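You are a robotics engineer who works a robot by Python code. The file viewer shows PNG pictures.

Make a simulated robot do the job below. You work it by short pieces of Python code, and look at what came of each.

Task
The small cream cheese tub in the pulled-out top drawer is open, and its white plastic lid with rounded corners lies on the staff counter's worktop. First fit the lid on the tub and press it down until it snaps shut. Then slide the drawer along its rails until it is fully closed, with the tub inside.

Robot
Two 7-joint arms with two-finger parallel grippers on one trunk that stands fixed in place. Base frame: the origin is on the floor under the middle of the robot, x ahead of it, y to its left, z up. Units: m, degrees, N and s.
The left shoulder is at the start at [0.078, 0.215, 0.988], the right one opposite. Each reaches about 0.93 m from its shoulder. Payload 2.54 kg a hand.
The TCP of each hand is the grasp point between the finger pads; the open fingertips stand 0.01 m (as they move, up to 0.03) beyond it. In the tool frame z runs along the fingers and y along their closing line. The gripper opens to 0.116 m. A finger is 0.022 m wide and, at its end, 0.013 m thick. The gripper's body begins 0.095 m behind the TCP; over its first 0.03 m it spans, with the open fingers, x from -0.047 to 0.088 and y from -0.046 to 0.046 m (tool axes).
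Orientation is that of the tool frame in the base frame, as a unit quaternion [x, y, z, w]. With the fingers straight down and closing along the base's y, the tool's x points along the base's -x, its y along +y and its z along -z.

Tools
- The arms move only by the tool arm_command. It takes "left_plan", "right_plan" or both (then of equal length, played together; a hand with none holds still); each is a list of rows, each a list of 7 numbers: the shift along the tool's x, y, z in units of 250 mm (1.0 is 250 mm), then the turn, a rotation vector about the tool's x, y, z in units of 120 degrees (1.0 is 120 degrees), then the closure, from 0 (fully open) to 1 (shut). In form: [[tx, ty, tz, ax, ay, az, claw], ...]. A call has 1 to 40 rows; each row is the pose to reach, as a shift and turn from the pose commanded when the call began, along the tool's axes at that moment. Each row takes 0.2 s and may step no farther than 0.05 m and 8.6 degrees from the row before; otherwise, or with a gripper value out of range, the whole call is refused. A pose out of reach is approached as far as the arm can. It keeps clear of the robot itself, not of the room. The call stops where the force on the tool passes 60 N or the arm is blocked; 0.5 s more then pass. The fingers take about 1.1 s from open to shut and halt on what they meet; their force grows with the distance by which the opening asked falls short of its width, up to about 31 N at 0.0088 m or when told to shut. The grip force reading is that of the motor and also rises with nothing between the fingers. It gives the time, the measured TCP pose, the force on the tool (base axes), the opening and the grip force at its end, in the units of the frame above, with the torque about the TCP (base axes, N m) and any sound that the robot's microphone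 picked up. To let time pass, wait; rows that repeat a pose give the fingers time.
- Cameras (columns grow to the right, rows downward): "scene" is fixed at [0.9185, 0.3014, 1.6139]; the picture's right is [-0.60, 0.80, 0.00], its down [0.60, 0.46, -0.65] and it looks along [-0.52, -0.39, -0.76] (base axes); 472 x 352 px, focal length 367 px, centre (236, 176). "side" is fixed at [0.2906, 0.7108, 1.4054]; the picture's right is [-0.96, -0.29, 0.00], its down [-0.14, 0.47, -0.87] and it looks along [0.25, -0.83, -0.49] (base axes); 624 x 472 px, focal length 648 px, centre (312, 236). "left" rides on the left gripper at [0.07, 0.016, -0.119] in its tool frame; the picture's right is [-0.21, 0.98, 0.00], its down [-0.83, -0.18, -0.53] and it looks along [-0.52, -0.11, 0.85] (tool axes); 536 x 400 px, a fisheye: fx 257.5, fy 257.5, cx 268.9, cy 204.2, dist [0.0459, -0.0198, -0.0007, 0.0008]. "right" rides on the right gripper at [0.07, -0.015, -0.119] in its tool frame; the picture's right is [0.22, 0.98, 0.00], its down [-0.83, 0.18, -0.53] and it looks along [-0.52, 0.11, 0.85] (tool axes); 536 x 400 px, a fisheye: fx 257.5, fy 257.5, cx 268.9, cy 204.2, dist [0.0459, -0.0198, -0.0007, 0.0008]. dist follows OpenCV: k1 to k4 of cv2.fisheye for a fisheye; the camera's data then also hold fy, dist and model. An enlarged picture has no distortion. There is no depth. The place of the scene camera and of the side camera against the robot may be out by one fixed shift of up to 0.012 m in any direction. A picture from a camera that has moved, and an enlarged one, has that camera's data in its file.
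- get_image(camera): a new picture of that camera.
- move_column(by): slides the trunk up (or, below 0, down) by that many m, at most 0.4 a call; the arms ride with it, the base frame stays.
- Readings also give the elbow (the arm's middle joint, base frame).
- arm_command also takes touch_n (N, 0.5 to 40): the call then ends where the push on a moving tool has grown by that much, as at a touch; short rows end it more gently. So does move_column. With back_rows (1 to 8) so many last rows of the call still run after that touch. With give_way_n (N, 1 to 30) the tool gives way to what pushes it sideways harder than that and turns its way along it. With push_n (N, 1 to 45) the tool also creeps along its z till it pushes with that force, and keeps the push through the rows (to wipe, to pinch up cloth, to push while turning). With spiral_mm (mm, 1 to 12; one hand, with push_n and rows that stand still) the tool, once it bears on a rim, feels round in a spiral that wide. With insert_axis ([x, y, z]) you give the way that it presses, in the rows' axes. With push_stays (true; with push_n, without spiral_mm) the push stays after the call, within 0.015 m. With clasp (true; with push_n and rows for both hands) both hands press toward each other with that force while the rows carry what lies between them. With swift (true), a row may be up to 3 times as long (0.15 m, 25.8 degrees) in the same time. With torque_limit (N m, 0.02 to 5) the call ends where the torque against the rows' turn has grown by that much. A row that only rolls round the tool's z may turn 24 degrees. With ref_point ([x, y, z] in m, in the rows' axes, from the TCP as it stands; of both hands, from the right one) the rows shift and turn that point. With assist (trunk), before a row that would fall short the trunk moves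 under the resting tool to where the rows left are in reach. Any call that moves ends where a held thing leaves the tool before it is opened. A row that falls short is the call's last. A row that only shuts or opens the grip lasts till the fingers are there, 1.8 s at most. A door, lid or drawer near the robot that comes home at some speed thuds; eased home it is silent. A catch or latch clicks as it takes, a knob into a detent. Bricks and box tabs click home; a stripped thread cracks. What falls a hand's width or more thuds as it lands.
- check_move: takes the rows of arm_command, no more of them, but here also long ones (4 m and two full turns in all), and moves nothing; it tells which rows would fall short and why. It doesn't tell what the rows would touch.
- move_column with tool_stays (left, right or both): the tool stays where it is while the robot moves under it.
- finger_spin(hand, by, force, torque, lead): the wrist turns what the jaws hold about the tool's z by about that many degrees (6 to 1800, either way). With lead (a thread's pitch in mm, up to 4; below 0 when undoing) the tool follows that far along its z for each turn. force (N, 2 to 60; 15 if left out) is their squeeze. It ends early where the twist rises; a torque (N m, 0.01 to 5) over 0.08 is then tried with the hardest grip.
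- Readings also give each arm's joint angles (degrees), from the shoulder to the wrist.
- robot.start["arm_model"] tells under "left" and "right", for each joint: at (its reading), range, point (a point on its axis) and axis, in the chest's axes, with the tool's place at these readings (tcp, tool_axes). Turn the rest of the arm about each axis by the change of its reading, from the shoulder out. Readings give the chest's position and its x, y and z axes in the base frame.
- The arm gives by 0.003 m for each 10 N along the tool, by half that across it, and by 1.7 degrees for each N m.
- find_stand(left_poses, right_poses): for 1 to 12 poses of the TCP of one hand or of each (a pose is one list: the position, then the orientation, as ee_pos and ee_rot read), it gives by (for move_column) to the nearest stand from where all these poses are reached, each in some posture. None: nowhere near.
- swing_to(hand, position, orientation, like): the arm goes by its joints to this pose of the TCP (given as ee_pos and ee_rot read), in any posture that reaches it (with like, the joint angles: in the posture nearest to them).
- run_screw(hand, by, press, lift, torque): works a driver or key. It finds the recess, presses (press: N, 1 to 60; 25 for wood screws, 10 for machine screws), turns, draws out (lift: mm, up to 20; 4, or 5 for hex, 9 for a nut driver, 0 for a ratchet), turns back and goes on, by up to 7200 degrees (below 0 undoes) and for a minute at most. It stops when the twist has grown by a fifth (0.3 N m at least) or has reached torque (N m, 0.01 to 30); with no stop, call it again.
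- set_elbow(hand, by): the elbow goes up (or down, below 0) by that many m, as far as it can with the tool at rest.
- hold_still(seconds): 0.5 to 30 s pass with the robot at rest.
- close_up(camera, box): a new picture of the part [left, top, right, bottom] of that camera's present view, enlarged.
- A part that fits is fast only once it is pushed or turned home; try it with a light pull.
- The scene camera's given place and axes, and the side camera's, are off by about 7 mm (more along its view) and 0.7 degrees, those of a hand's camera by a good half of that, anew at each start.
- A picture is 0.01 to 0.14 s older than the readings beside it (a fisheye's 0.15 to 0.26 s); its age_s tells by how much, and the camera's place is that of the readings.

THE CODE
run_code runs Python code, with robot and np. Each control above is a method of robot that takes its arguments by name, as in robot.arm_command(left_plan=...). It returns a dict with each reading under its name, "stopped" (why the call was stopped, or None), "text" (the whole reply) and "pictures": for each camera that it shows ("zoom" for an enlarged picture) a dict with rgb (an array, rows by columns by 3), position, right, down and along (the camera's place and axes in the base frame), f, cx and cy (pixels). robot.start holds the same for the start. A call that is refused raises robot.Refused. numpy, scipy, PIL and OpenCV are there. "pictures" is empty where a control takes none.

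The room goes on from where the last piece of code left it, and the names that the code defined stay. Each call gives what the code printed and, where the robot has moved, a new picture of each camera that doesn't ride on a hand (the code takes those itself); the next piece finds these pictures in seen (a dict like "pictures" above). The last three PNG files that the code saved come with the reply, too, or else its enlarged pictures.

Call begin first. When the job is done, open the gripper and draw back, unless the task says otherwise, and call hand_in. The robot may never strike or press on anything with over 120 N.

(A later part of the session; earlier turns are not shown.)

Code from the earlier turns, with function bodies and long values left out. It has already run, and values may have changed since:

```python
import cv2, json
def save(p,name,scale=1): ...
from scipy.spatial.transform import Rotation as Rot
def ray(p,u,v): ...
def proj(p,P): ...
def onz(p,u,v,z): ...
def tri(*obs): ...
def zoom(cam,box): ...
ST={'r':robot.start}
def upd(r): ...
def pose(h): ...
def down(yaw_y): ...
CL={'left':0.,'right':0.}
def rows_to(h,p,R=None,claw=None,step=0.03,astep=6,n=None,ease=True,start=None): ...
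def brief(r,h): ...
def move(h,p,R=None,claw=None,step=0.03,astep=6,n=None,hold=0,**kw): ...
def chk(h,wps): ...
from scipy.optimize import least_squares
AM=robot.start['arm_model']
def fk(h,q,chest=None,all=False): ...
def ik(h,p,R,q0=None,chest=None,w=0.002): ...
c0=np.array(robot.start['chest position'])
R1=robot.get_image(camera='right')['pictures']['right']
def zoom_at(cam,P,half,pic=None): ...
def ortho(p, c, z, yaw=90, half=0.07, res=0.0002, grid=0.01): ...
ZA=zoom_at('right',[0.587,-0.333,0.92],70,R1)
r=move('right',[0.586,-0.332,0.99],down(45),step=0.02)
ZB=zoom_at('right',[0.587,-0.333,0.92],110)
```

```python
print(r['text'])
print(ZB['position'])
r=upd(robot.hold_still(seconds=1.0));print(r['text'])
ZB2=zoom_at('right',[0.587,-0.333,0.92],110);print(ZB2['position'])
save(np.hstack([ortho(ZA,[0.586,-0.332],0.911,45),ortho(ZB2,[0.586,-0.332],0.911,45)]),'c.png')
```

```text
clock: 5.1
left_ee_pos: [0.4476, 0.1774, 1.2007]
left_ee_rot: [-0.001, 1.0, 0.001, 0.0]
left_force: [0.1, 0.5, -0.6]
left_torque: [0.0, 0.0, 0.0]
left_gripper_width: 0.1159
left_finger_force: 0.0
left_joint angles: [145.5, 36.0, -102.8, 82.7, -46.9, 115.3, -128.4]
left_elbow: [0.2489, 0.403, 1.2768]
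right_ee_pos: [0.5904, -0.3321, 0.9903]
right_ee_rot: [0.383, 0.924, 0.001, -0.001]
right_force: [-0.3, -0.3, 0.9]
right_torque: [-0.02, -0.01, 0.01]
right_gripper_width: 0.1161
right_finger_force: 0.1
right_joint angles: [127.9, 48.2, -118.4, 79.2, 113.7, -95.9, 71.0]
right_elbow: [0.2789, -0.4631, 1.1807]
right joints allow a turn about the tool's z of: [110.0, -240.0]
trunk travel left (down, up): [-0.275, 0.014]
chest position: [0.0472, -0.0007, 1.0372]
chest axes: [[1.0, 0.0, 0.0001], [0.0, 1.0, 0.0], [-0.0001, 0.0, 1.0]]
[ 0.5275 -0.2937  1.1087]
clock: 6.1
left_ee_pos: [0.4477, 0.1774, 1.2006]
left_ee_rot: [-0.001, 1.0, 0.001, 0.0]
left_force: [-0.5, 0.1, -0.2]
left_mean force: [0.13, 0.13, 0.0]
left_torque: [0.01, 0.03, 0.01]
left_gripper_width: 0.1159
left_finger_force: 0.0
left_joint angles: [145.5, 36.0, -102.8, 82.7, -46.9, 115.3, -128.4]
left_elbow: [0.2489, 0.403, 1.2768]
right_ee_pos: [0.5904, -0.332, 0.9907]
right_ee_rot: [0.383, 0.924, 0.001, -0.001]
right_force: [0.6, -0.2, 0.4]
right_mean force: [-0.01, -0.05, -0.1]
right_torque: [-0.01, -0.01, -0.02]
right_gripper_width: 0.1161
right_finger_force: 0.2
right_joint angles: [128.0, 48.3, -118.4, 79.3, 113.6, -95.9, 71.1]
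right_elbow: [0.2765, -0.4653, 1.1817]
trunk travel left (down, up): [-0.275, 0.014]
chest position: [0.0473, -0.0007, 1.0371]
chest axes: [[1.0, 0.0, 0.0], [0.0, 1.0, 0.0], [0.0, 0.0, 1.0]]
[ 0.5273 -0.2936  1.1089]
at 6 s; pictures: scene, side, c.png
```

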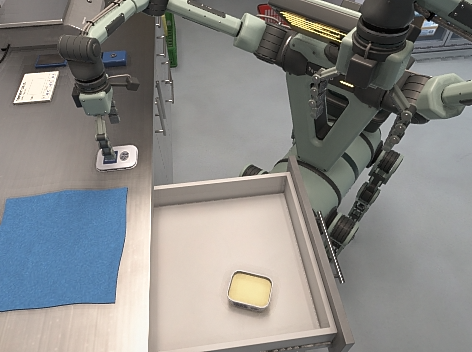

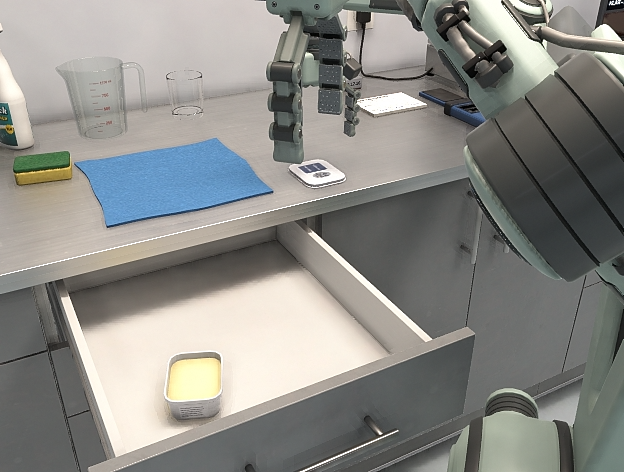

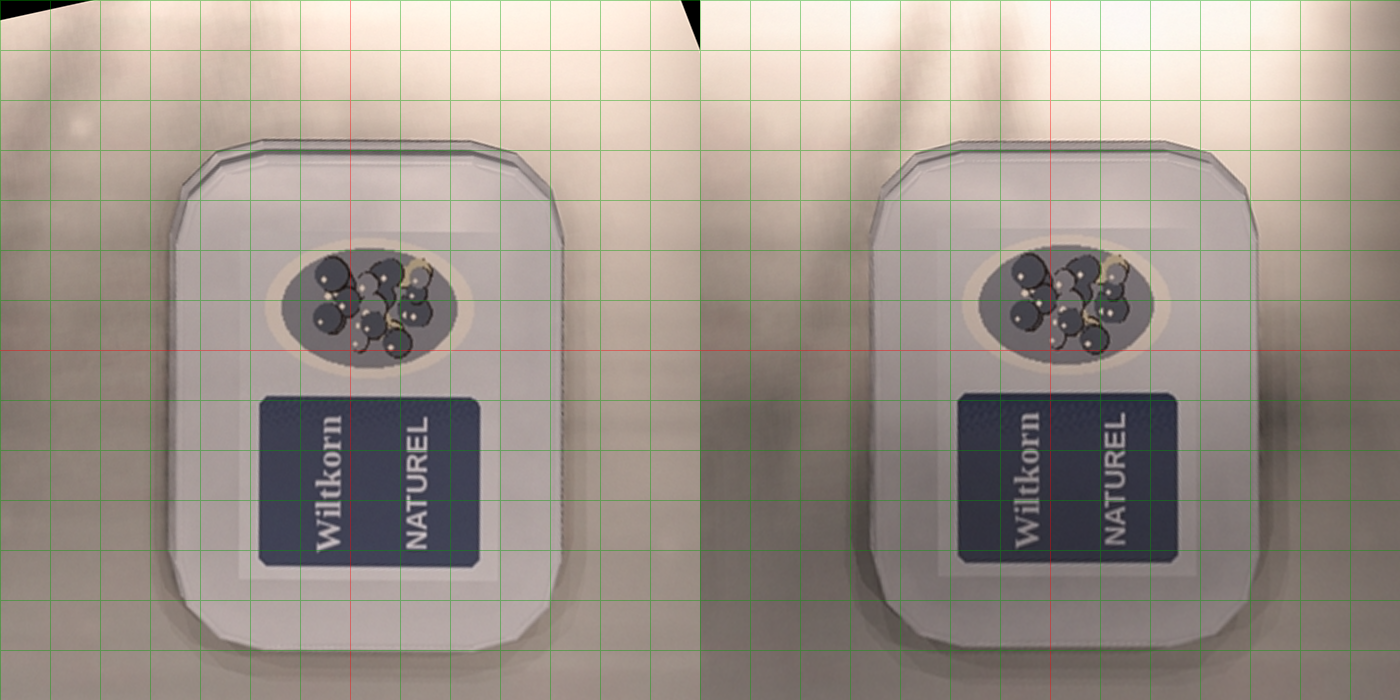

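```python
def grip(h,c,n=2):
    CL[h]=c
    r=upd(robot.arm_command(**{h+'_plan':[[0,0,0,0,0,0,c]]*n}));brief(r,h);return r
def goto(h,p,R=None,tol=0.0008,it=3,**kw):
    r=move(h,p,R,**kw)
    for i in range(it):
        p1,R1_=pose(h)
        if np.linalg.norm(p1-p)<tol and (R is None or np.degrees((R1_.inv()*R).magnitude())<0.3) or r['stopped']: break
        r=move(h,p,R,n=1,hold=1)
    return r
r=goto('right',[0.50,-0.435,0.965],down(45),claw=0.3,step=0.02)
p,_=pose('right')
r=move('right',[p[0],p[1],0.905],step=0.004,touch_n=3);print(r['text'])
```

```text
right t 7.9 stop None pos [ 0.4952 -0.4328  0.9626] rot [0.378 0.926 0.001 0.005] F [-0.7, -0.2, 0.5] T [-0.03, 0.01, 0.01] w 0.0808 ff 0.1 J [136.9, 70.3, -122.6, 95.3, 105.2, -100.3, 66.5] elbow [0.1771, -0.5388, 1.1296]
right t 8.5 stop None pos [ 0.5014 -0.4357  0.9646] rot [ 0.385  0.923 -0.001 -0.001] F [0.2, -0.4, 0.5] T [-0.03, 0.0, 0.0] w 0.0808 ff 0.0 J [136.2, 69.1, -122.5, 93.0, 105.7, -100.7, 66.2] elbow [0.1849, -0.5358, 1.1309]
right t 8.9 stop None pos [ 0.4991 -0.4353  0.966 ] rot [ 0.386  0.922 -0.001  0.001] F [-0.3, 0.6, -0.2] T [0.0, -0.02, -0.01] w 0.0808 ff 0.0 J [136.4, 69.4, -122.5, 93.4, 105.6, -100.7, 66.4] elbow [0.1825, -0.5375, 1.1333]
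right t 9.4 stop None pos [ 0.5011 -0.4362  0.965 ] rot [0.382 0.924 0.    0.   ] F [0.3, 0.0, 0.1] T [-0.01, -0.03, 0.0] w 0.0808 ff 0.1 J [136.2, 69.1, -122.4, 93.1, 105.7, -100.6, 65.7] elbow [0.1821, -0.5358, 1.13]
right t 11.9 stop stopped in row 10 (right hand): the force on the tool changed by as much as was asked; the commanded pose now lies on the row's line, as far along as the tool got pos [ 0.5016 -0.4349  0.9348] rot [0.382 0.924 0.    0.   ] F [-0.2, 0.5, 0.4] T [0.03, -0.03, -0.01] w 0.0808 ff 0.1 J [133.2, 70.8, -122.6, 95.4, 103.8, -97.5, 66.4] elbow [0.1812, -0.5391, 1.1197]
clock: 11.9
left_ee_pos: [0.4487, 0.1782, 1.2014]
left_ee_rot: [-0.001, 1.0, 0.001, 0.0]
left_force: [0.0, 0.6, -0.3]
left_torque: [0.01, 0.0, -0.01]
left_gripper_width: 0.1159
left_finger_force: 0.1
left_joint angles: [145.4, 36.1, -102.8, 82.9, -46.9, 115.2, -128.3]
left_elbow: [0.2489, 0.403, 1.2768]
right_ee_pos: [0.5016, -0.4349, 0.9348]
right_ee_rot: [0.382, 0.924, 0.0, 0.0]
right_force: [-0.2, 0.5, 0.4]
right_torque: [0.03, -0.03, -0.01]
right_gripper_width: 0.0808
right_finger_force: 0.1
right_joint angles: [133.2, 70.8, -122.6, 95.4, 103.8, -97.5, 66.4]
right_elbow: [0.1812, -0.5391, 1.1197]
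right joints allow a turn about the tool's z of: [110.0, -230.0]
trunk travel left (down, up): [-0.275, 0.014]
chest position: [0.0492, -0.0002, 1.039]
chest axes: [[1.0, 0.0, 0.0], [0.0, 1.0, 0.0], [0.0, 0.0, 1.0]]
stopped in row 10 (right hand): the force on the tool changed by as much as was asked; the commanded pose now lies on the row's line, as far along as the tool got
at 12 s; pictures: scene, side
```

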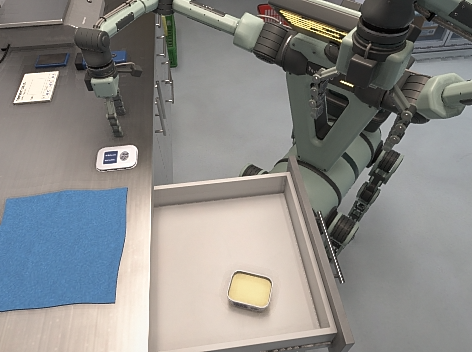

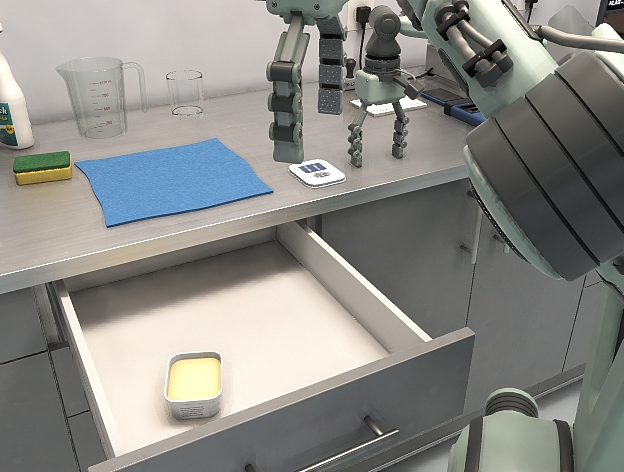

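```python
def rel(h,d=(0,0,0),rv=(0,0,0),n=1,hold=2,claw=None,quiet=False,**kw):
    # shift d and turn rv (deg) given in base axes, from the commanded pose
    p,R=pose(h)
    if claw is not None: CL[h]=claw
    dt=R.inv().apply(np.array(d,float));rt=R.inv().apply(np.array(rv,float))
    rows=[list(map(float,np.r_[dt*(i/n)/.25,rt*(i/n)/120,CL[h]])) for i in range(1,n+1)]
    rows+=[rows[-1]]*hold
    r=upd(robot.arm_command(**{h+'_plan':rows},**kw))
    if not quiet:
        print(h,'t',r['clock'],r['stopped'] and r['stopped'][:70],np.array(r[h+'_ee_pos']),np.array(r[h+'_ee_rot']),'F',r.get(h+'_mean force',r[h+'_force']),'T',r[h+'_torque'],'w',r[h+'_gripper_width'],'ff',r[h+'_finger_force'],[ (k,r[k]) for k in r if 'sound' in k or 'hear' in k])
    return r
for i in range(4):
    r=rel('right',(0,0,-0.001),hold=3)
    if r['right_force'][2]>5: break
Z=zoom('side',[335,115,425,183]);save(Z,'a.png')
Zr=robot.get_image(camera='right')['pictures']['right'];save(Zr,'r.png',2)
```

```text
right t 12.7 None [ 0.501  -0.4358  0.9345] [0.382 0.924 0.    0.   ] F [0.7, 0.4, 2.36] T [0.0, 0.01, -0.04] w 0.0814 ff 0.8 []
right t 13.6 None [ 0.501  -0.4359  0.9345] [ 0.382  0.924  0.001 -0.001] F [-0.79, 1.47, 4.62] T [0.05, -0.02, -0.01] w 0.0814 ff 1.0 []
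right t 14.5 None [ 0.5008 -0.4361  0.9343] [0.382 0.924 0.001 0.001] F [0.28, 2.17, 5.77] T [0.08, 0.03, -0.01] w 0.0818 ff 1.9 []
at 15 s; pictures: scene, side, a.png, r.png
```

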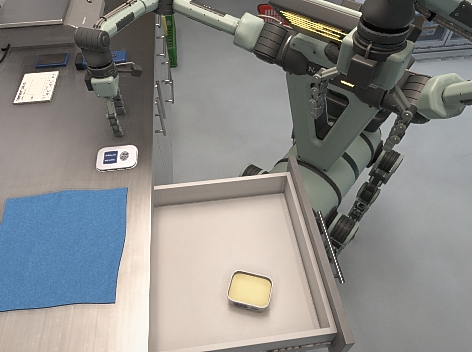

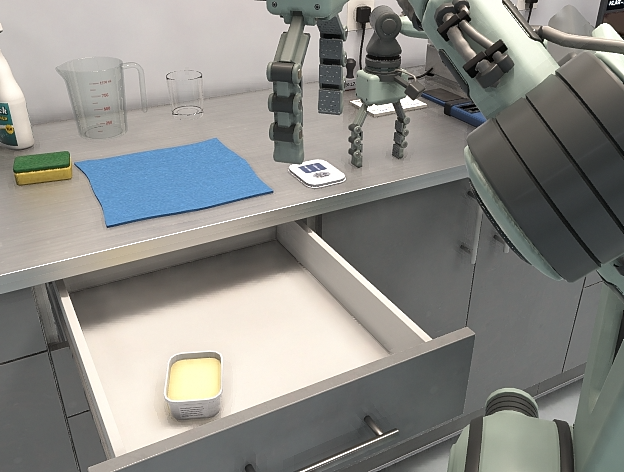

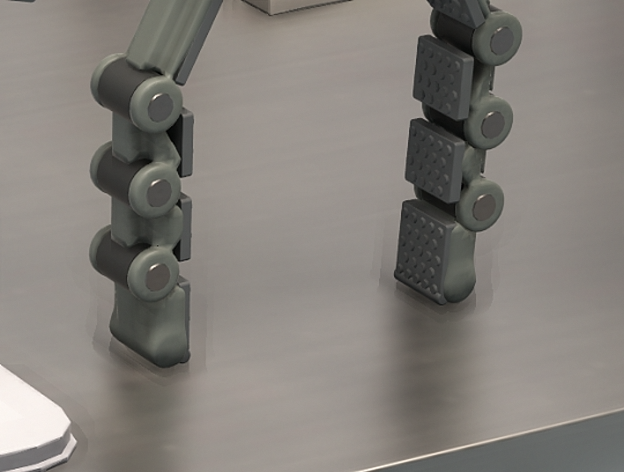

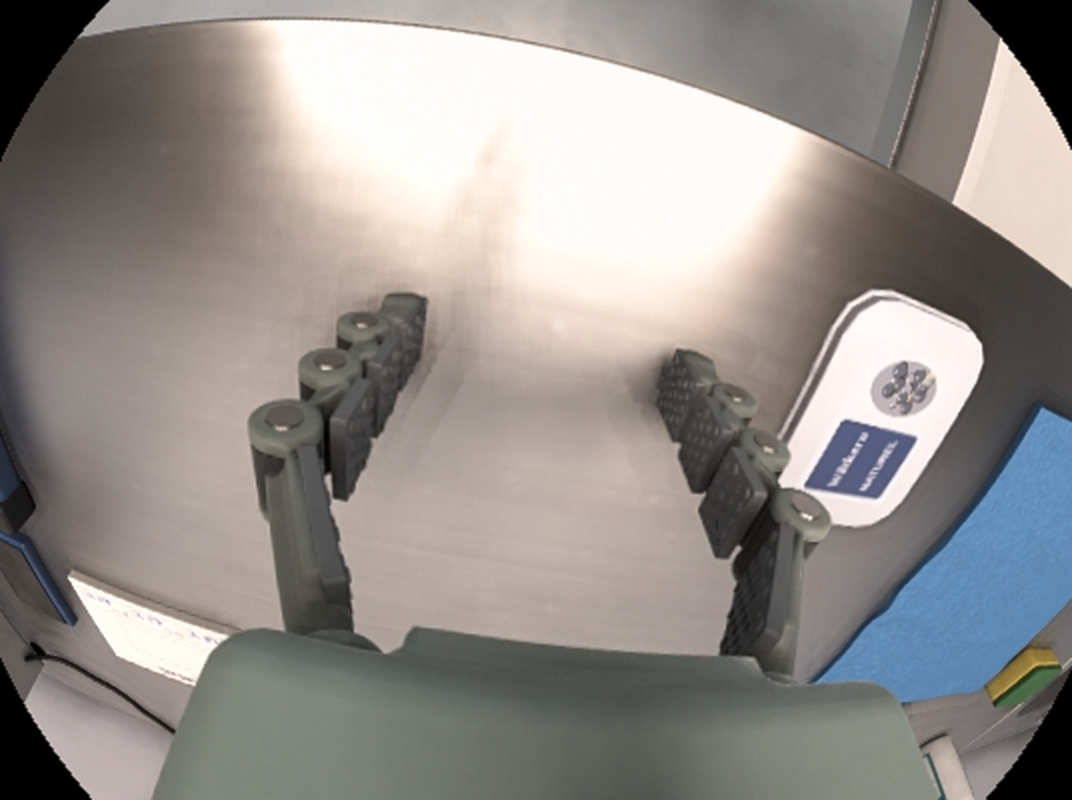

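```python
ZT=zoom('right',[170,100,370,250]);TT=pose('right');save(ZT,'a.png',2)
def smove(h,p,R=None,claw=None,v=0.08,w=25,hold=1,**kw):
    # eased move from the measured pose
    p0,R0_=pose(h)
    if R is None: R=R0_
    if claw is not None: CL[h]=claw
    d=R0_.inv().apply(np.array(p)-p0); rv=(R0_.inv()*R).as_rotvec(degrees=True)
    n=int(np.clip(np.ceil(max(np.linalg.norm(d)/(v*.2),np.linalg.norm(rv)/(w*.2))*1.57),2,40-hold))
    s=(1-np.cos(np.pi*np.arange(1,n+1)/n))/2
    rows=[list(map(float,np.r_[d*k/.25,rv*k/120,CL[h]])) for k in s]
    rows+=[rows[-1]]*hold
    r=upd(robot.arm_command(**{h+'_plan':rows},**kw));brief(r,h);return r
rel('right',(0,0,0.025),n=3,hold=0)
grip('right',1.0,n=2)
r=rel('right',(0,0,-0.03),n=10,hold=0,touch_n=2.5)
r=rel('right',(0,0,-0.001),hold=3)
ZT2=zoom('right',[220,120,320,200]);TT2=pose('right');save(ZT2,'b.png',2)
rel('right',(0,0,0.035),n=4,hold=0)
r=smove('right',[0.596,-0.337,0.97],down(45),claw=0.18)
ZC=zoom_at('right',[0.596,-0.337,0.917],120)
save(ortho(ZC,pose('right')[0],0.917,45),'c.png')
```

```text
right t 15.5 None [ 0.5019 -0.4361  0.9553] [0.382 0.924 0.    0.001] F [-0.5, 0.0, 0.8] T [-0.01, 0.0, -0.02] w 0.081 ff 0.0 []
right t 16.8 stop None pos [ 0.5021 -0.4359  0.9554] rot [ 0.382  0.924  0.    -0.001] F [0.0, 0.1, -0.5] T [-0.02, 0.03, 0.04] w 0.0001 ff 25.9 J [133.9, 69.8, -120.9, 93.3, 105.0, -100.2, 65.7] elbow [0.1845, -0.5372, 1.1237]
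right t 18.9 stopped in row 8 (right hand): the force on the tool changed by as muc [ 0.5005 -0.437   0.9368] [ 0.382  0.924  0.    -0.001] F [-0.2, -0.5, 1.2] T [0.0, 0.01, 0.01] w 0.0001 ff 25.8 []
right t 19.7 None [ 0.5002 -0.435   0.9364] [ 0.381  0.924  0.    -0.001] F [-0.45, -0.49, 2.29] T [-0.05, 0.03, -0.03] w 0.0001 ff 25.7 []
right t 21.0 None [ 0.5016 -0.436   0.9709] [ 0.381  0.925  0.001 -0.002] F [0.5, 0.3, -0.6] T [0.01, 0.01, 0.01] w 0.0001 ff 26.1 []
right t 24.1 stop None pos [ 0.5954 -0.3365  0.9709] rot [0.382 0.924 0.    0.002] F [-0.5, 0.4, 0.5] T [-0.05, 0.06, -0.02] w 0.0947 ff 0.0 J [125.1, 49.2, -117.2, 79.6, 111.6, -94.5, 70.8] elbow [0.281, -0.4671, 1.1731]
at 24 s; pictures: scene, side, a.png, b.png, c.png
```

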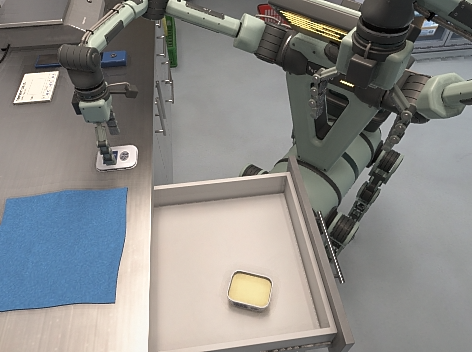

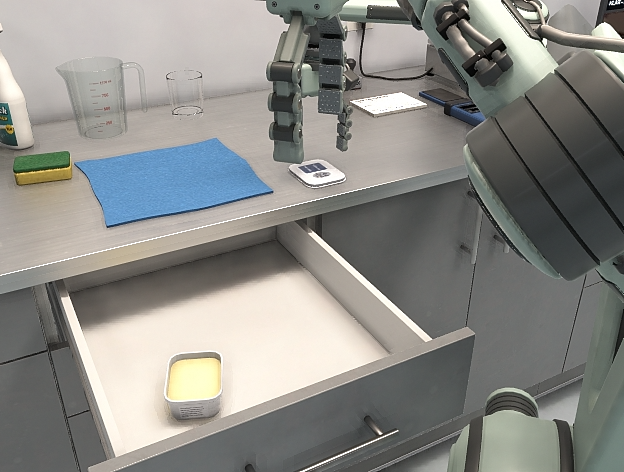

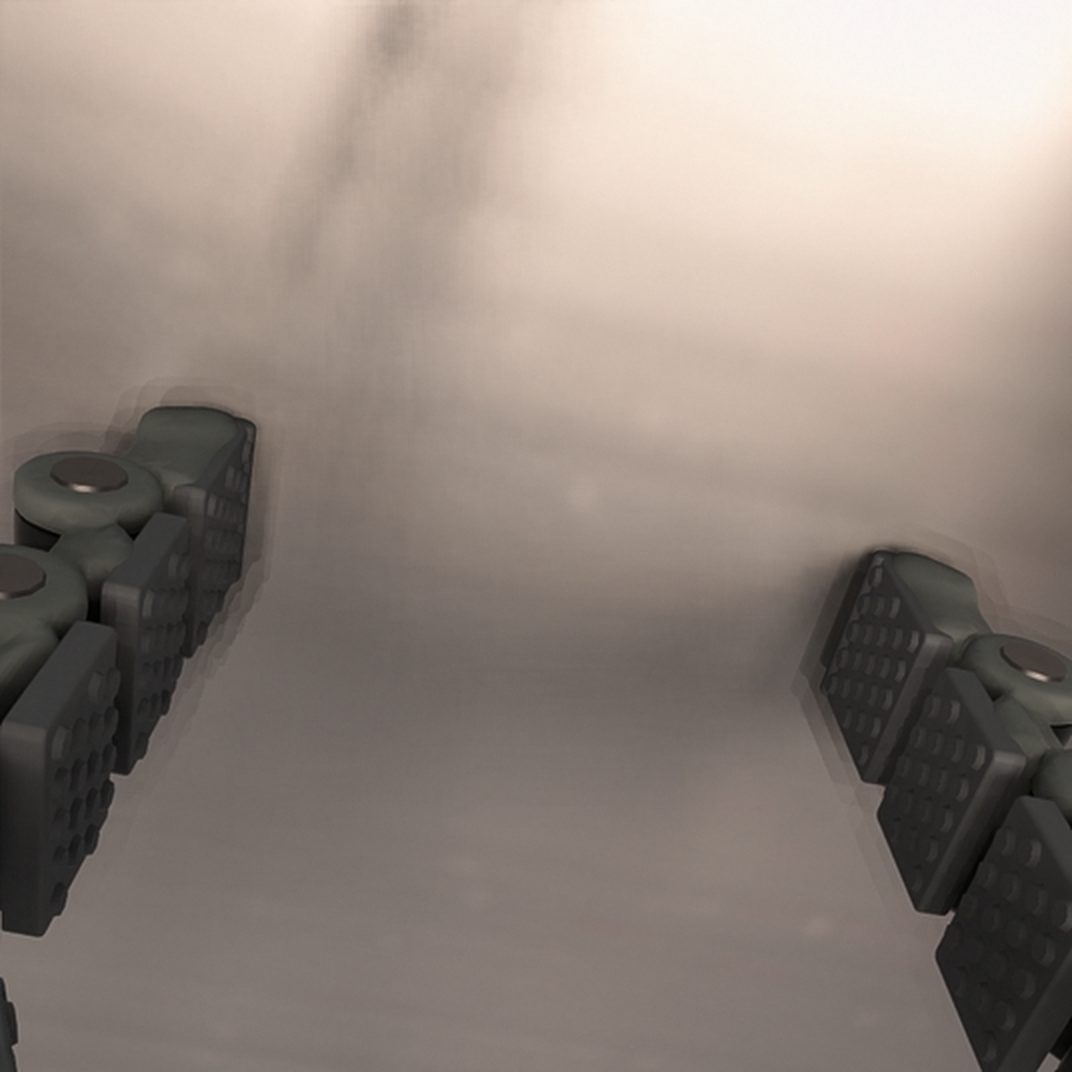

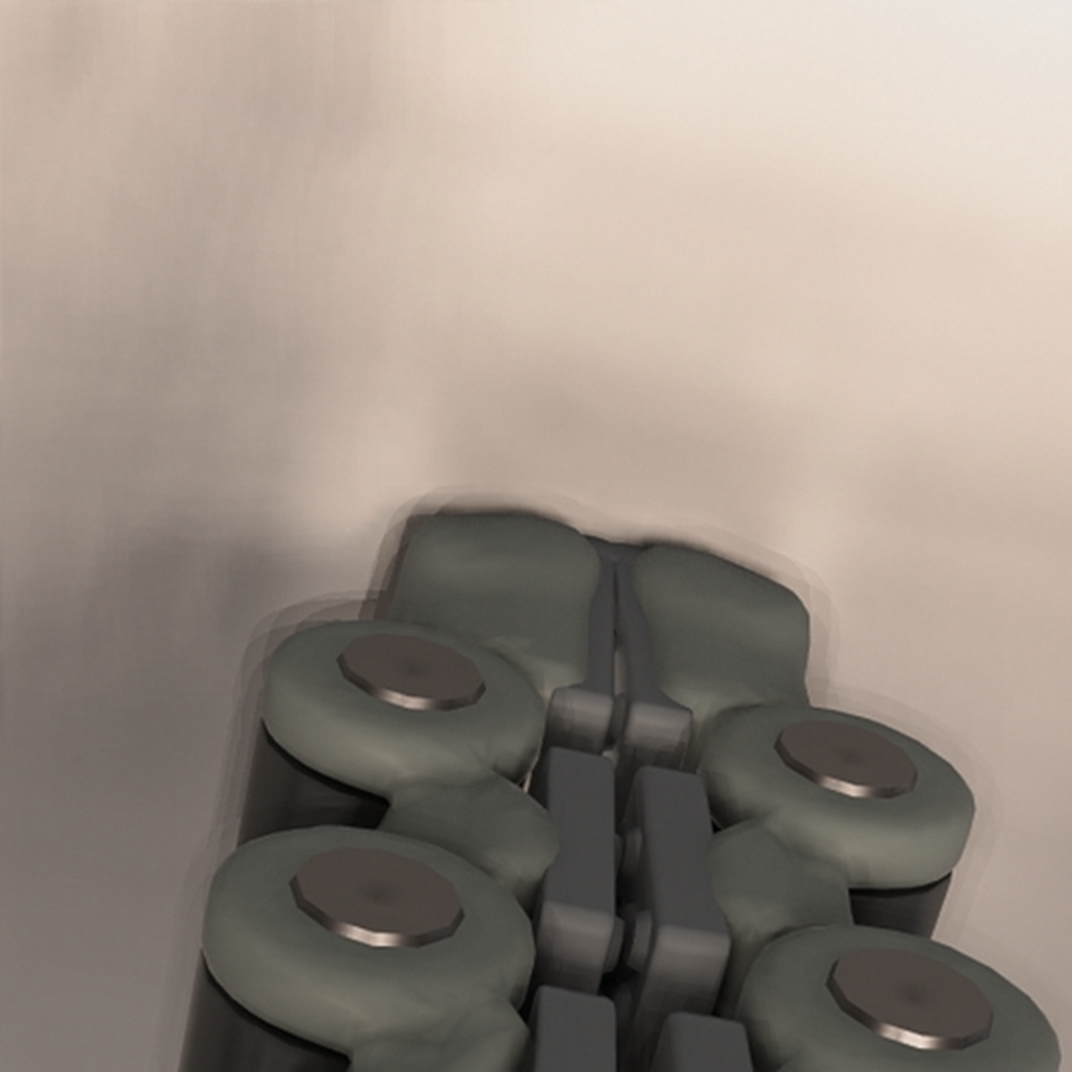

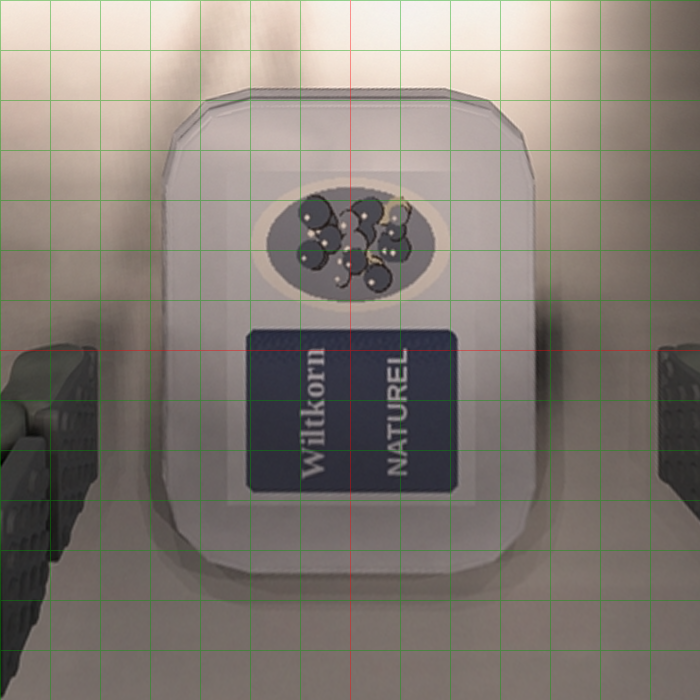

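```python
pts=[(256,425),(242,578),(872,553),(822,690)]
for z in (0.900,0.905,0.908,0.911,0.914):
    P=np.array([TT[1].inv().apply(onz(ZT,u/2,v/2,z)-TT[0]) for u,v in pts])
    print(z,'centre',P.mean(0),'gap',(P[2:,1]-P[:2,1]),'x',P[:,0], 'closed tip',TT2[1].inv().apply(onz(ZT2,617/2,543/2,z)-TT2[0]))
# label corners by template match between views
def feat_tri(A,B,z0,c,yaw=45):
    out=[]
    a=cv2.cvtColor(ortho(A,c,z0,yaw,grid=0),cv2.COLOR_RGB2GRAY).astype(np.float32);b=cv2.cvtColor(ortho(B,c,z0,yaw,grid=0),cv2.COLOR_RGB2GRAY).astype(np.float32)
    m=np.zeros(a.shape,np.uint8);m[170:520,220:480]=255
    W=np.eye(2,3,dtype=np.float32)
    cc,W=cv2.findTransformECC(a,b,W,cv2.MOTION_AFFINE,(3,200,1e-6),m,9)
    return cc,W,(W@np.array([350,350,1])-350)*0.2
for z in (0.908,0.911,0.914,0.917):
    print(z,feat_tri(ZA,ZC,z,[0.596,-0.337]))
```

```text
0.9 centre [0.0004 0.0042 0.0343] gap [0.0826 0.083 ] x [ 0.0114 -0.0106  0.0113 -0.0107] closed tip [0.0075 0.0027 0.0364]
0.905 centre [0.0027 0.0035 0.0293] gap [0.0799 0.0803] x [ 0.0134 -0.0079  0.0134 -0.008 ] closed tip [0.0094 0.0021 0.0314]
0.908 centre [0.0042 0.0031 0.0263] gap [0.0782 0.0786] x [ 0.0147 -0.0062  0.0146 -0.0063] closed tip [0.0106 0.0017 0.0284]
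0.911 centre [0.0056 0.0027 0.0233] gap [0.0766 0.077 ] x [ 0.0159 -0.0046  0.0158 -0.0047] closed tip [0.0117 0.0013 0.0254]
0.914 centre [0.007  0.0024 0.0203] gap [0.075  0.0754] x [ 0.0171 -0.0029  0.017  -0.003 ] closed tip [0.0129 0.0009 0.0224]
0.908 (0.9646929200826104, array([[ 1.0011,  0.0074, -0.6731],
       [-0.0057,  0.9993, -4.0591]], dtype=float32), array([ 0.4596, -1.2558]))
0.911 (0.9490816428724155, array([[ 0.9937,  0.0075,  1.8798],
       [-0.0058,  0.9935, -1.6838]], dtype=float32), array([ 0.462 , -1.1984]))
0.914 (0.9341359518429649, array([[ 0.9863,  0.0076,  4.4147],
       [-0.0056,  0.9856,  1.0747]], dtype=float32), array([ 0.4595, -1.1807]))
0.917 (0.921222041262027, array([[ 0.9784,  0.0074,  7.2026],
       [-0.0057,  0.9789,  3.5421]], dtype=float32), array([ 0.4484, -1.1661]))
at 24 s; pictures: none, as the robot has not moved
```

```python
p,R=pose('right')
o=ortho(ZC,p,0.9085,45,grid=0);g=cv2.cvtColor(o,cv2.COLOR_RGB2GRAY)
save(ortho(ZC,p,0.9085,45),'a.png')
r=smove('right',[p[0]-0.0012,p[1]-0.0012,0.945],down(45),v=0.04)
ZD=zoom('right',[160,60,380,280]);p,R=pose('right')
save(np.hstack([ortho(ZD,p,0.9085,45),ortho(ZD,p,0.9085+0.006,45)]),'b.png')
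```

```text
right t 25.8 stop None pos [ 0.5939 -0.3387  0.9441] rot [0.382 0.924 0.    0.002] F [0.6, 0.1, 0.0] T [0.0, 0.01, -0.02] w 0.0947 ff 0.0 J [122.9, 50.4, -117.4, 81.5, 110.1, -92.0, 71.4] elbow [0.2821, -0.4714, 1.1603]
at 26 s; pictures: scene, side, a.png, b.png
```

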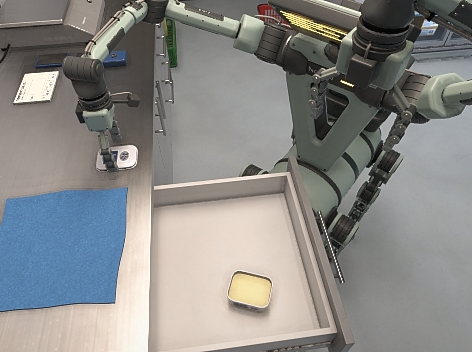

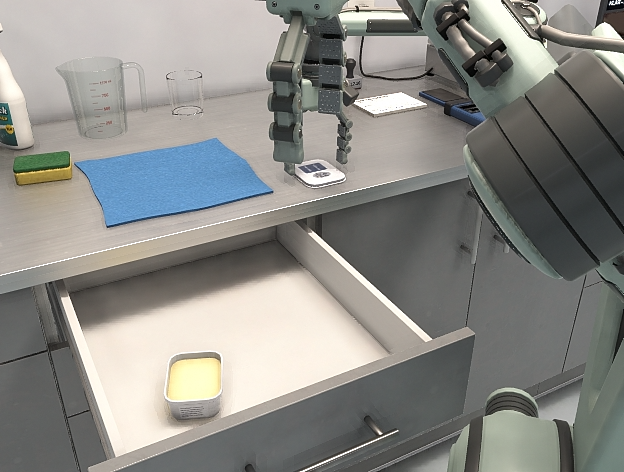

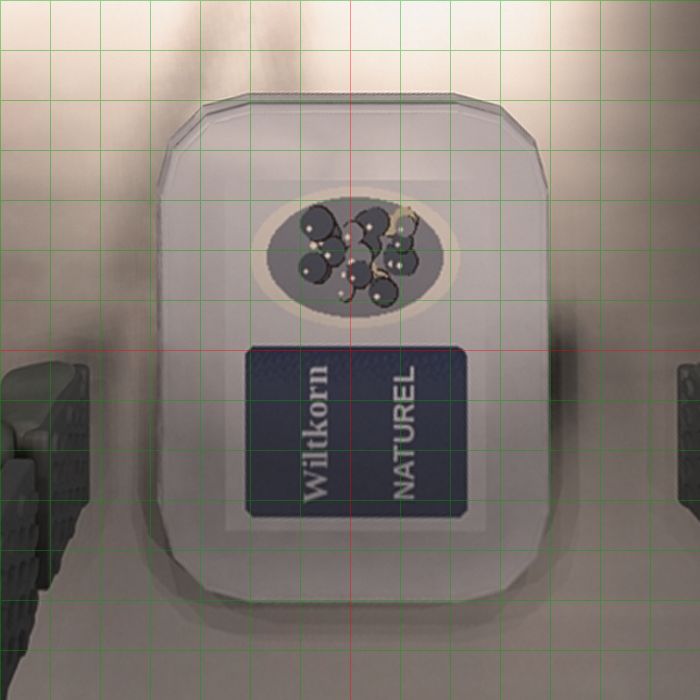

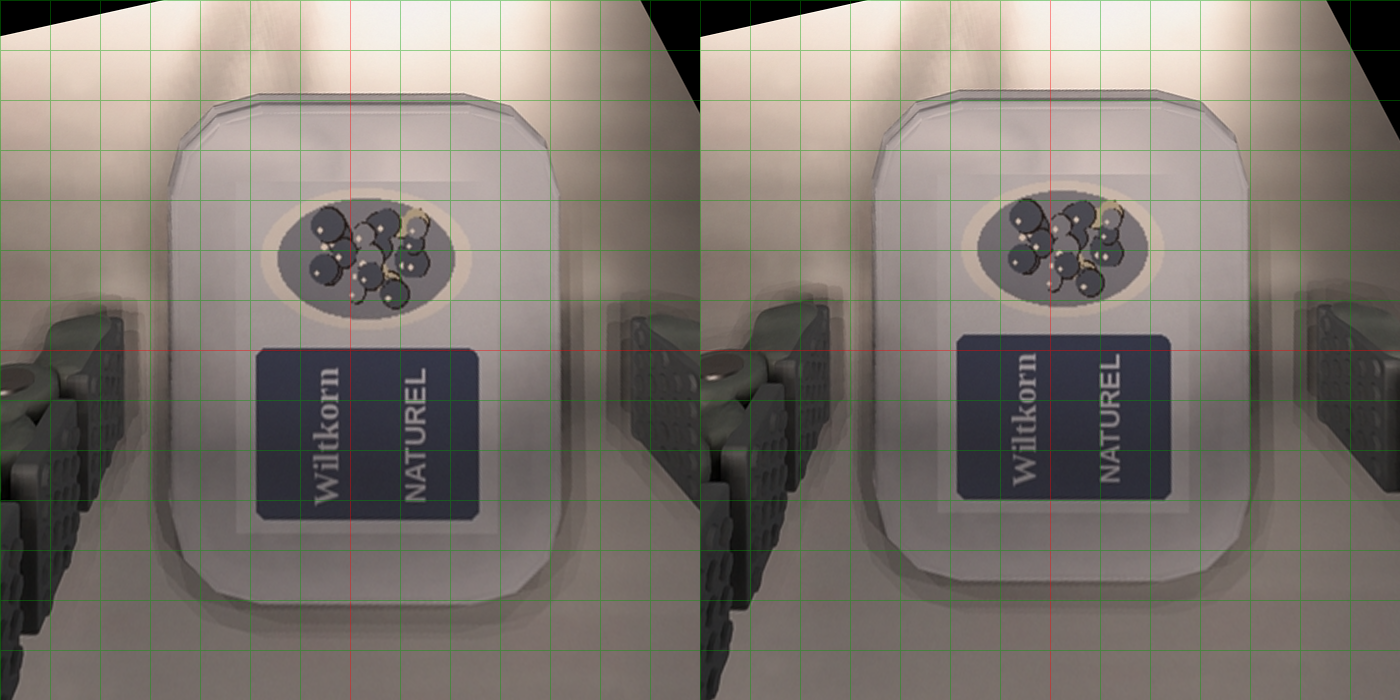

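```python
r=smove('right',[0.5953,-0.3401,0.9355],down(45),v=0.015,hold=2)
r=rel('right',claw=0.265,hold=3)
ZD=zoom('right',[160,60,380,280]);p,R=pose('right')
save(ortho(ZD,p,0.9085,45),'b.png')
save(zoom('side',[275,135,365,203]),'a.png')
```

```text
right t 27.3 stop None pos [ 0.5939 -0.3406  0.9364] rot [ 0.382  0.924 -0.001 -0.003] F [0.1, -0.7, -0.2] T [0.03, 0.01, -0.02] w 0.0947 ff 0.0 J [122.0, 50.5, -117.4, 81.4, 109.9, -91.6, 71.1] elbow [0.2817, -0.4728, 1.1574]
right t 28.7 None [ 0.5939 -0.3406  0.9364] [ 0.382  0.924 -0.001 -0.003] F [-0.03, -0.02, 0.13] T [0.0, -0.02, 0.04] w 0.0848 ff 0.1 []
at 29 s; pictures: scene, side, b.png, a.png
```

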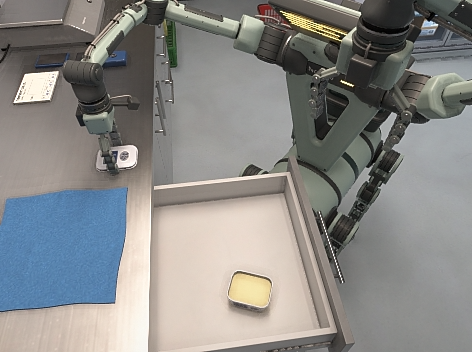

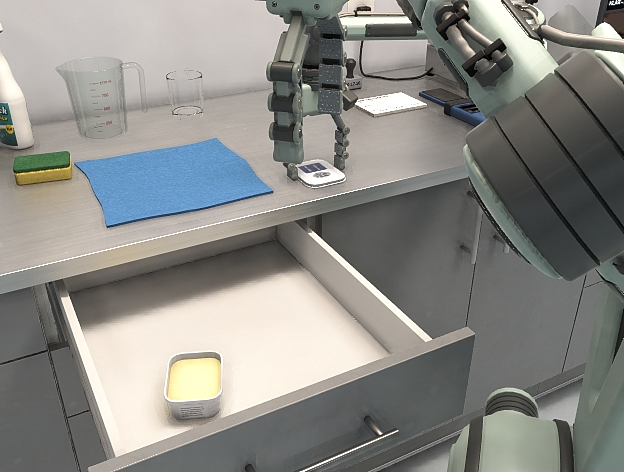

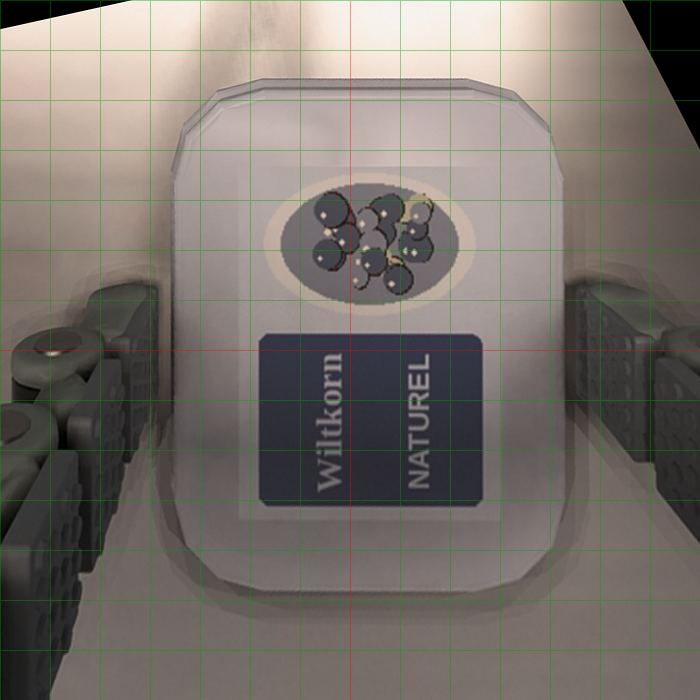

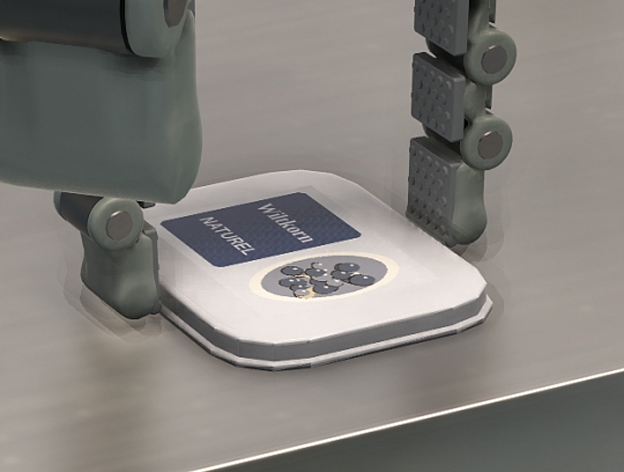

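```python
r=rel('right',(0,0,-0.0012),hold=3)
r=rel('right',claw=0.31,hold=3)
r=rel('right',claw=0.355,hold=3)
ZD=zoom('right',[160,60,380,280]);p,R=pose('right')
save(ortho(ZD,p,0.9085,45),'b.png')
save(zoom('side',[275,135,365,203]),'a.png')
```

```text
right t 29.6 None [ 0.5942 -0.3394  0.9345] [ 0.382  0.924 -0.001 -0.003] F [-0.13, -0.16, 0.17] T [-0.04, 0.01, 0.02] w 0.0848 ff 0.0 []
right t 31.0 None [ 0.5943 -0.3395  0.9345] [ 0.382  0.924 -0.001 -0.003] F [0.04, 0.14, 0.19] T [0.0, 0.0, 0.02] w 0.0801 ff 0.5 []
right t 32.4 None [ 0.5942 -0.3395  0.9347] [ 0.382  0.924 -0.001 -0.003] F [-0.05, 0.11, 0.24] T [0.04, 0.03, -0.04] w 0.0801 ff 16.5 []
at 32 s; pictures: scene, side, b.png, a.png
```

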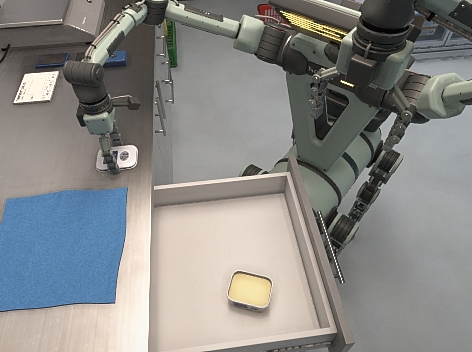

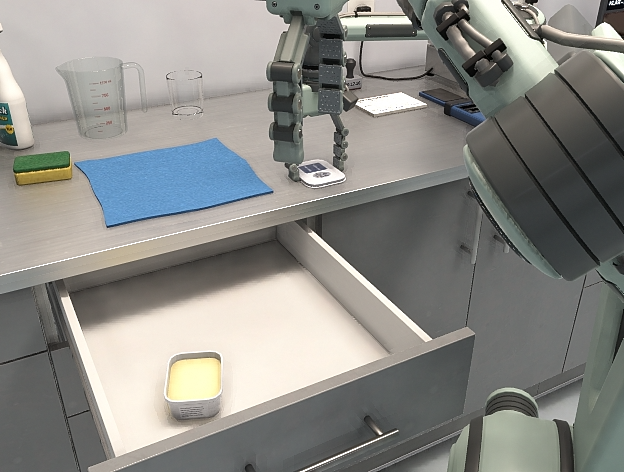

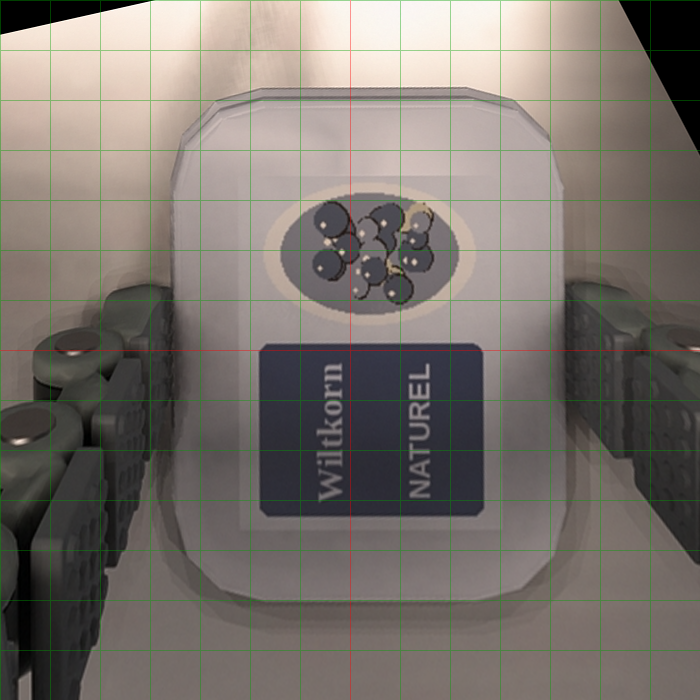

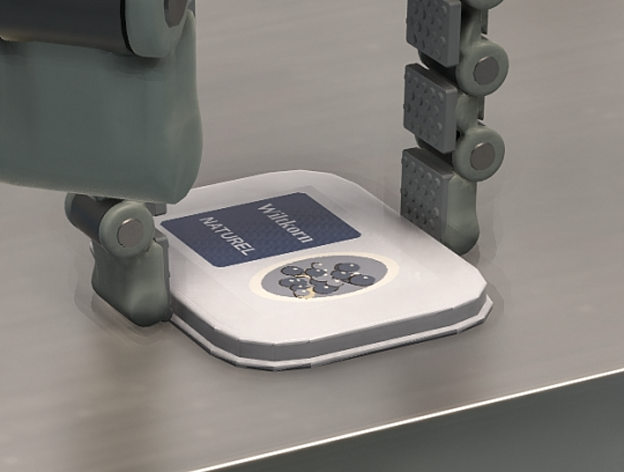

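```python
ZG=ZD;PG=pose('right')
p,R=pose('right')
r=smove('right',p+[0,0,0.045],v=0.03)
ZH=zoom('right',[160,60,380,280]);p,R=pose('right')
def tocam(Z,P):
    # picture with camera data expressed in the tool frame, flipped so that it looks like a base view with tool y along +x... 
    p,R=P;Ri=R.inv();F=Rot.from_matrix([[0,1,0],[1,0,0],[0,0,-1]])
    z=dict(Z);z['position']=F.apply(Ri.apply(np.array(Z['position'])-p))
    for k in('right','down','along'):z[k]=F.apply(Ri.apply(Z[k]))
    return z
a=ortho(tocam(ZG,PG),[0,0],-0.0262,0);b=ortho(tocam(ZH,(p,R)),[0,0],-0.0262,0)
save(np.hstack([a,b]),'b.png')
print(feat_tri(tocam(ZG,PG),tocam(ZH,(p,R)),-0.0262,[0,0],0))
save(zoom('side',[275,115,365,183]),'a.png')
```

```text
right t 35.1 stop None pos [ 0.5948 -0.3396  0.9797] rot [ 0.382  0.924 -0.001 -0.003] F [-0.2, 0.7, -0.6] T [-0.03, 0.0, -0.01] w 0.0801 ff 16.5 J [125.2, 48.9, -116.5, 78.3, 111.8, -96.0, 70.1] elbow [0.2806, -0.4674, 1.1711]
(0.9997633479999466, array([[ 0.9962, -0.0013, -7.059 ],
       [ 0.001 ,  0.9967, -7.6495]], dtype=float32), array([-1.7675, -1.6943]))
at 35 s; pictures: scene, side, b.png, a.png
```

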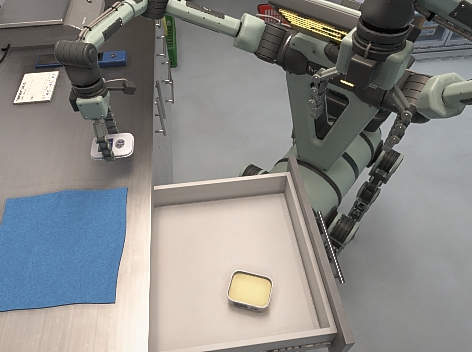

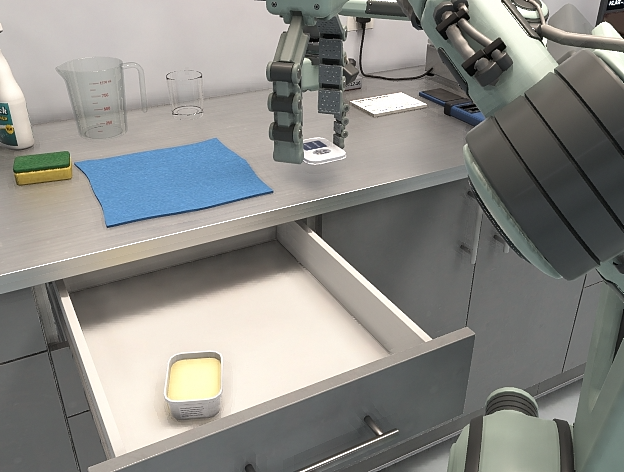

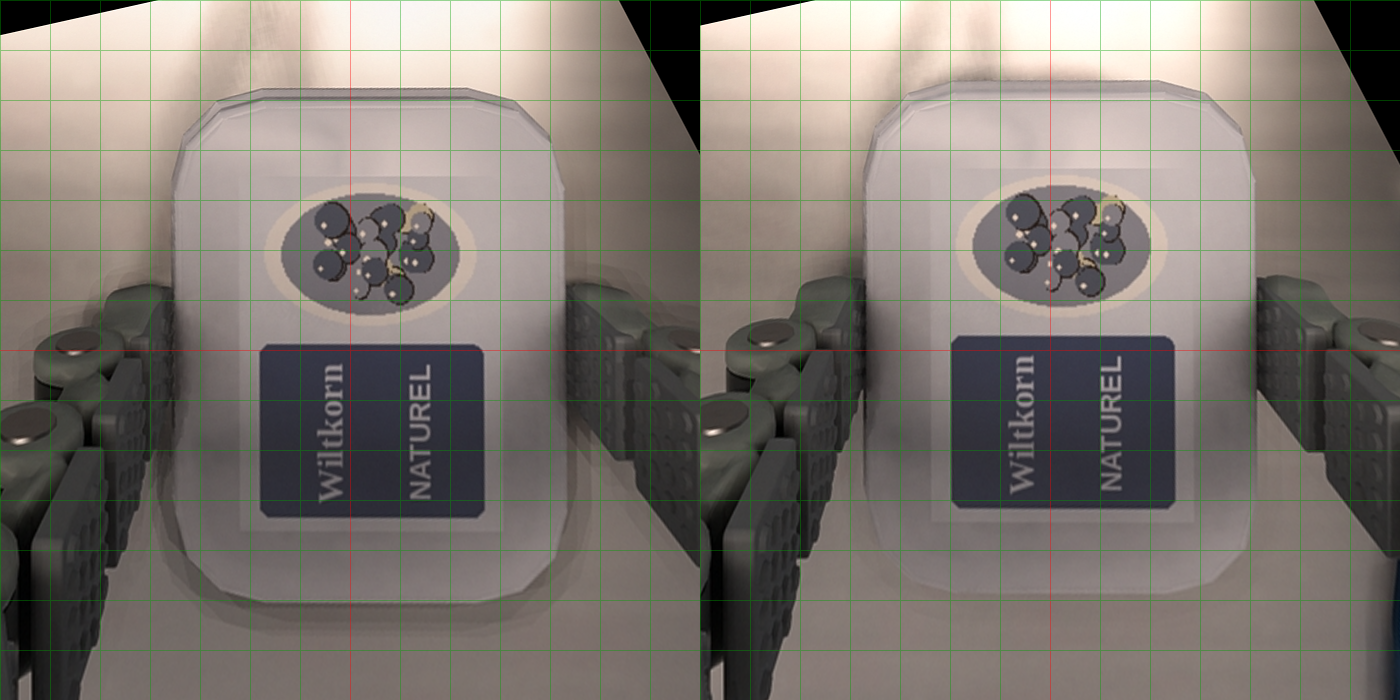

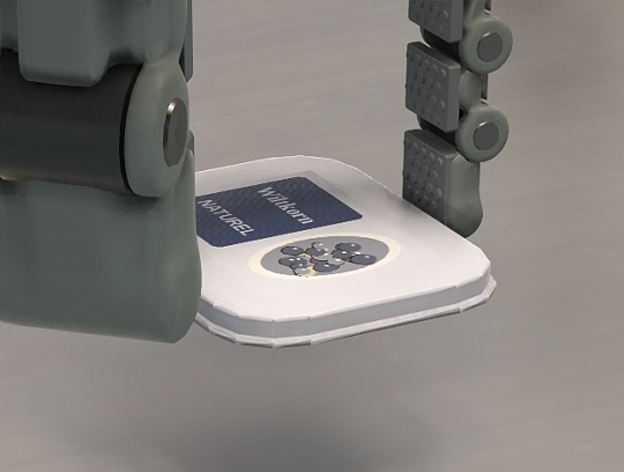

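```python
for Z,P in [(ZG,PG),(ZH,(p,R)),(ZT,TT),(ZT2,TT2)]:
    print(P[1].inv().apply(np.array(Z['position'])-P[0]))
chk('left',[([0.36,0.22,1.14],down(90))])
chk('right',[([0.60,-0.15,0.98],down(33)),([0.655,0.05,0.95],down(22.5)),([0.626,0.12,0.90],down(22.5))])
```

```text
[ 0.0708 -0.0152 -0.1196]
[ 0.0721 -0.0169 -0.1194]
[ 0.0731 -0.0155 -0.118 ]
[ 0.0688 -0.0168 -0.1209]
every row is in reach
every row is in reach
at 35 s; pictures: scene, side
```

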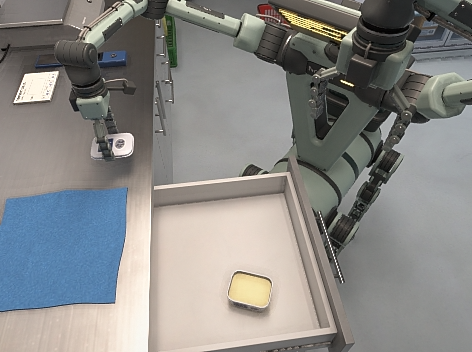

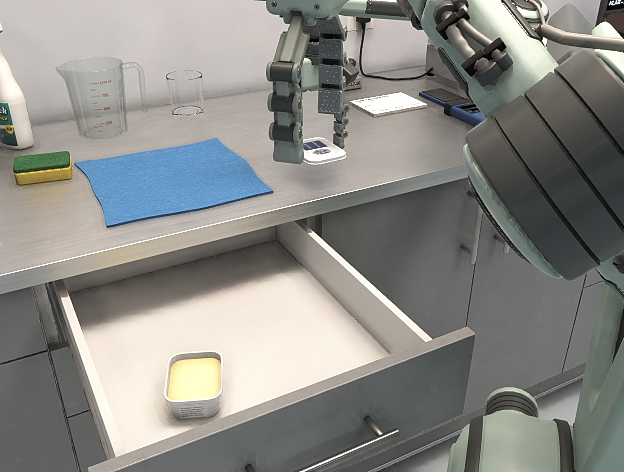

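```python
r=smove('left',[0.36,0.22,1.14],down(90),v=0.1)
r=smove('right',[0.61,-0.14,0.98],down(33),v=0.1)
r=smove('right',[0.665,0.025,0.94],down(22.5),v=0.1)
R2=robot.get_image(camera='right')['pictures']['right'];save(R2,'r.png',2)
ZE=zoom_at('right',[0.626,0.12,0.81],80,R2);save(ZE,'a.png',2)
```

```text
left t 37.4 stop None pos [0.3605 0.2199 1.1398] rot [-0.001  1.     0.001  0.   ] F [-0.6, -0.5, 0.1] T [-0.02, -0.02, 0.0] w 0.1159 ff 0.0 J [152.8, 52.4, -106.0, 107.9, -42.7, 110.9, -120.8] elbow [0.1864, 0.4793, 1.2382]
right t 41.0 stop None pos [ 0.6107 -0.1398  0.9786] rot [ 0.477  0.879 -0.001  0.   ] F [0.7, -0.1, 1.3] T [-0.03, 0.01, 0.02] w 0.0801 ff 16.1 J [122.3, 27.6, -113.0, 76.9, 119.0, -90.4, 100.5] elbow [0.3522, -0.3595, 1.2032]
right t 44.1 stop None pos [0.6643 0.0252 0.9423] rot [ 0.555  0.832  0.001 -0.001] F [-0.4, -0.4, -0.1] T [-0.02, -0.04, -0.01] w 0.0801 ff 15.6 J [112.5, -0.3, -111.9, 47.0, 121.3, -90.2, 110.4] elbow [0.4027, -0.195, 1.1637]
at 44 s; pictures: scene, side, r.png, a.png
```

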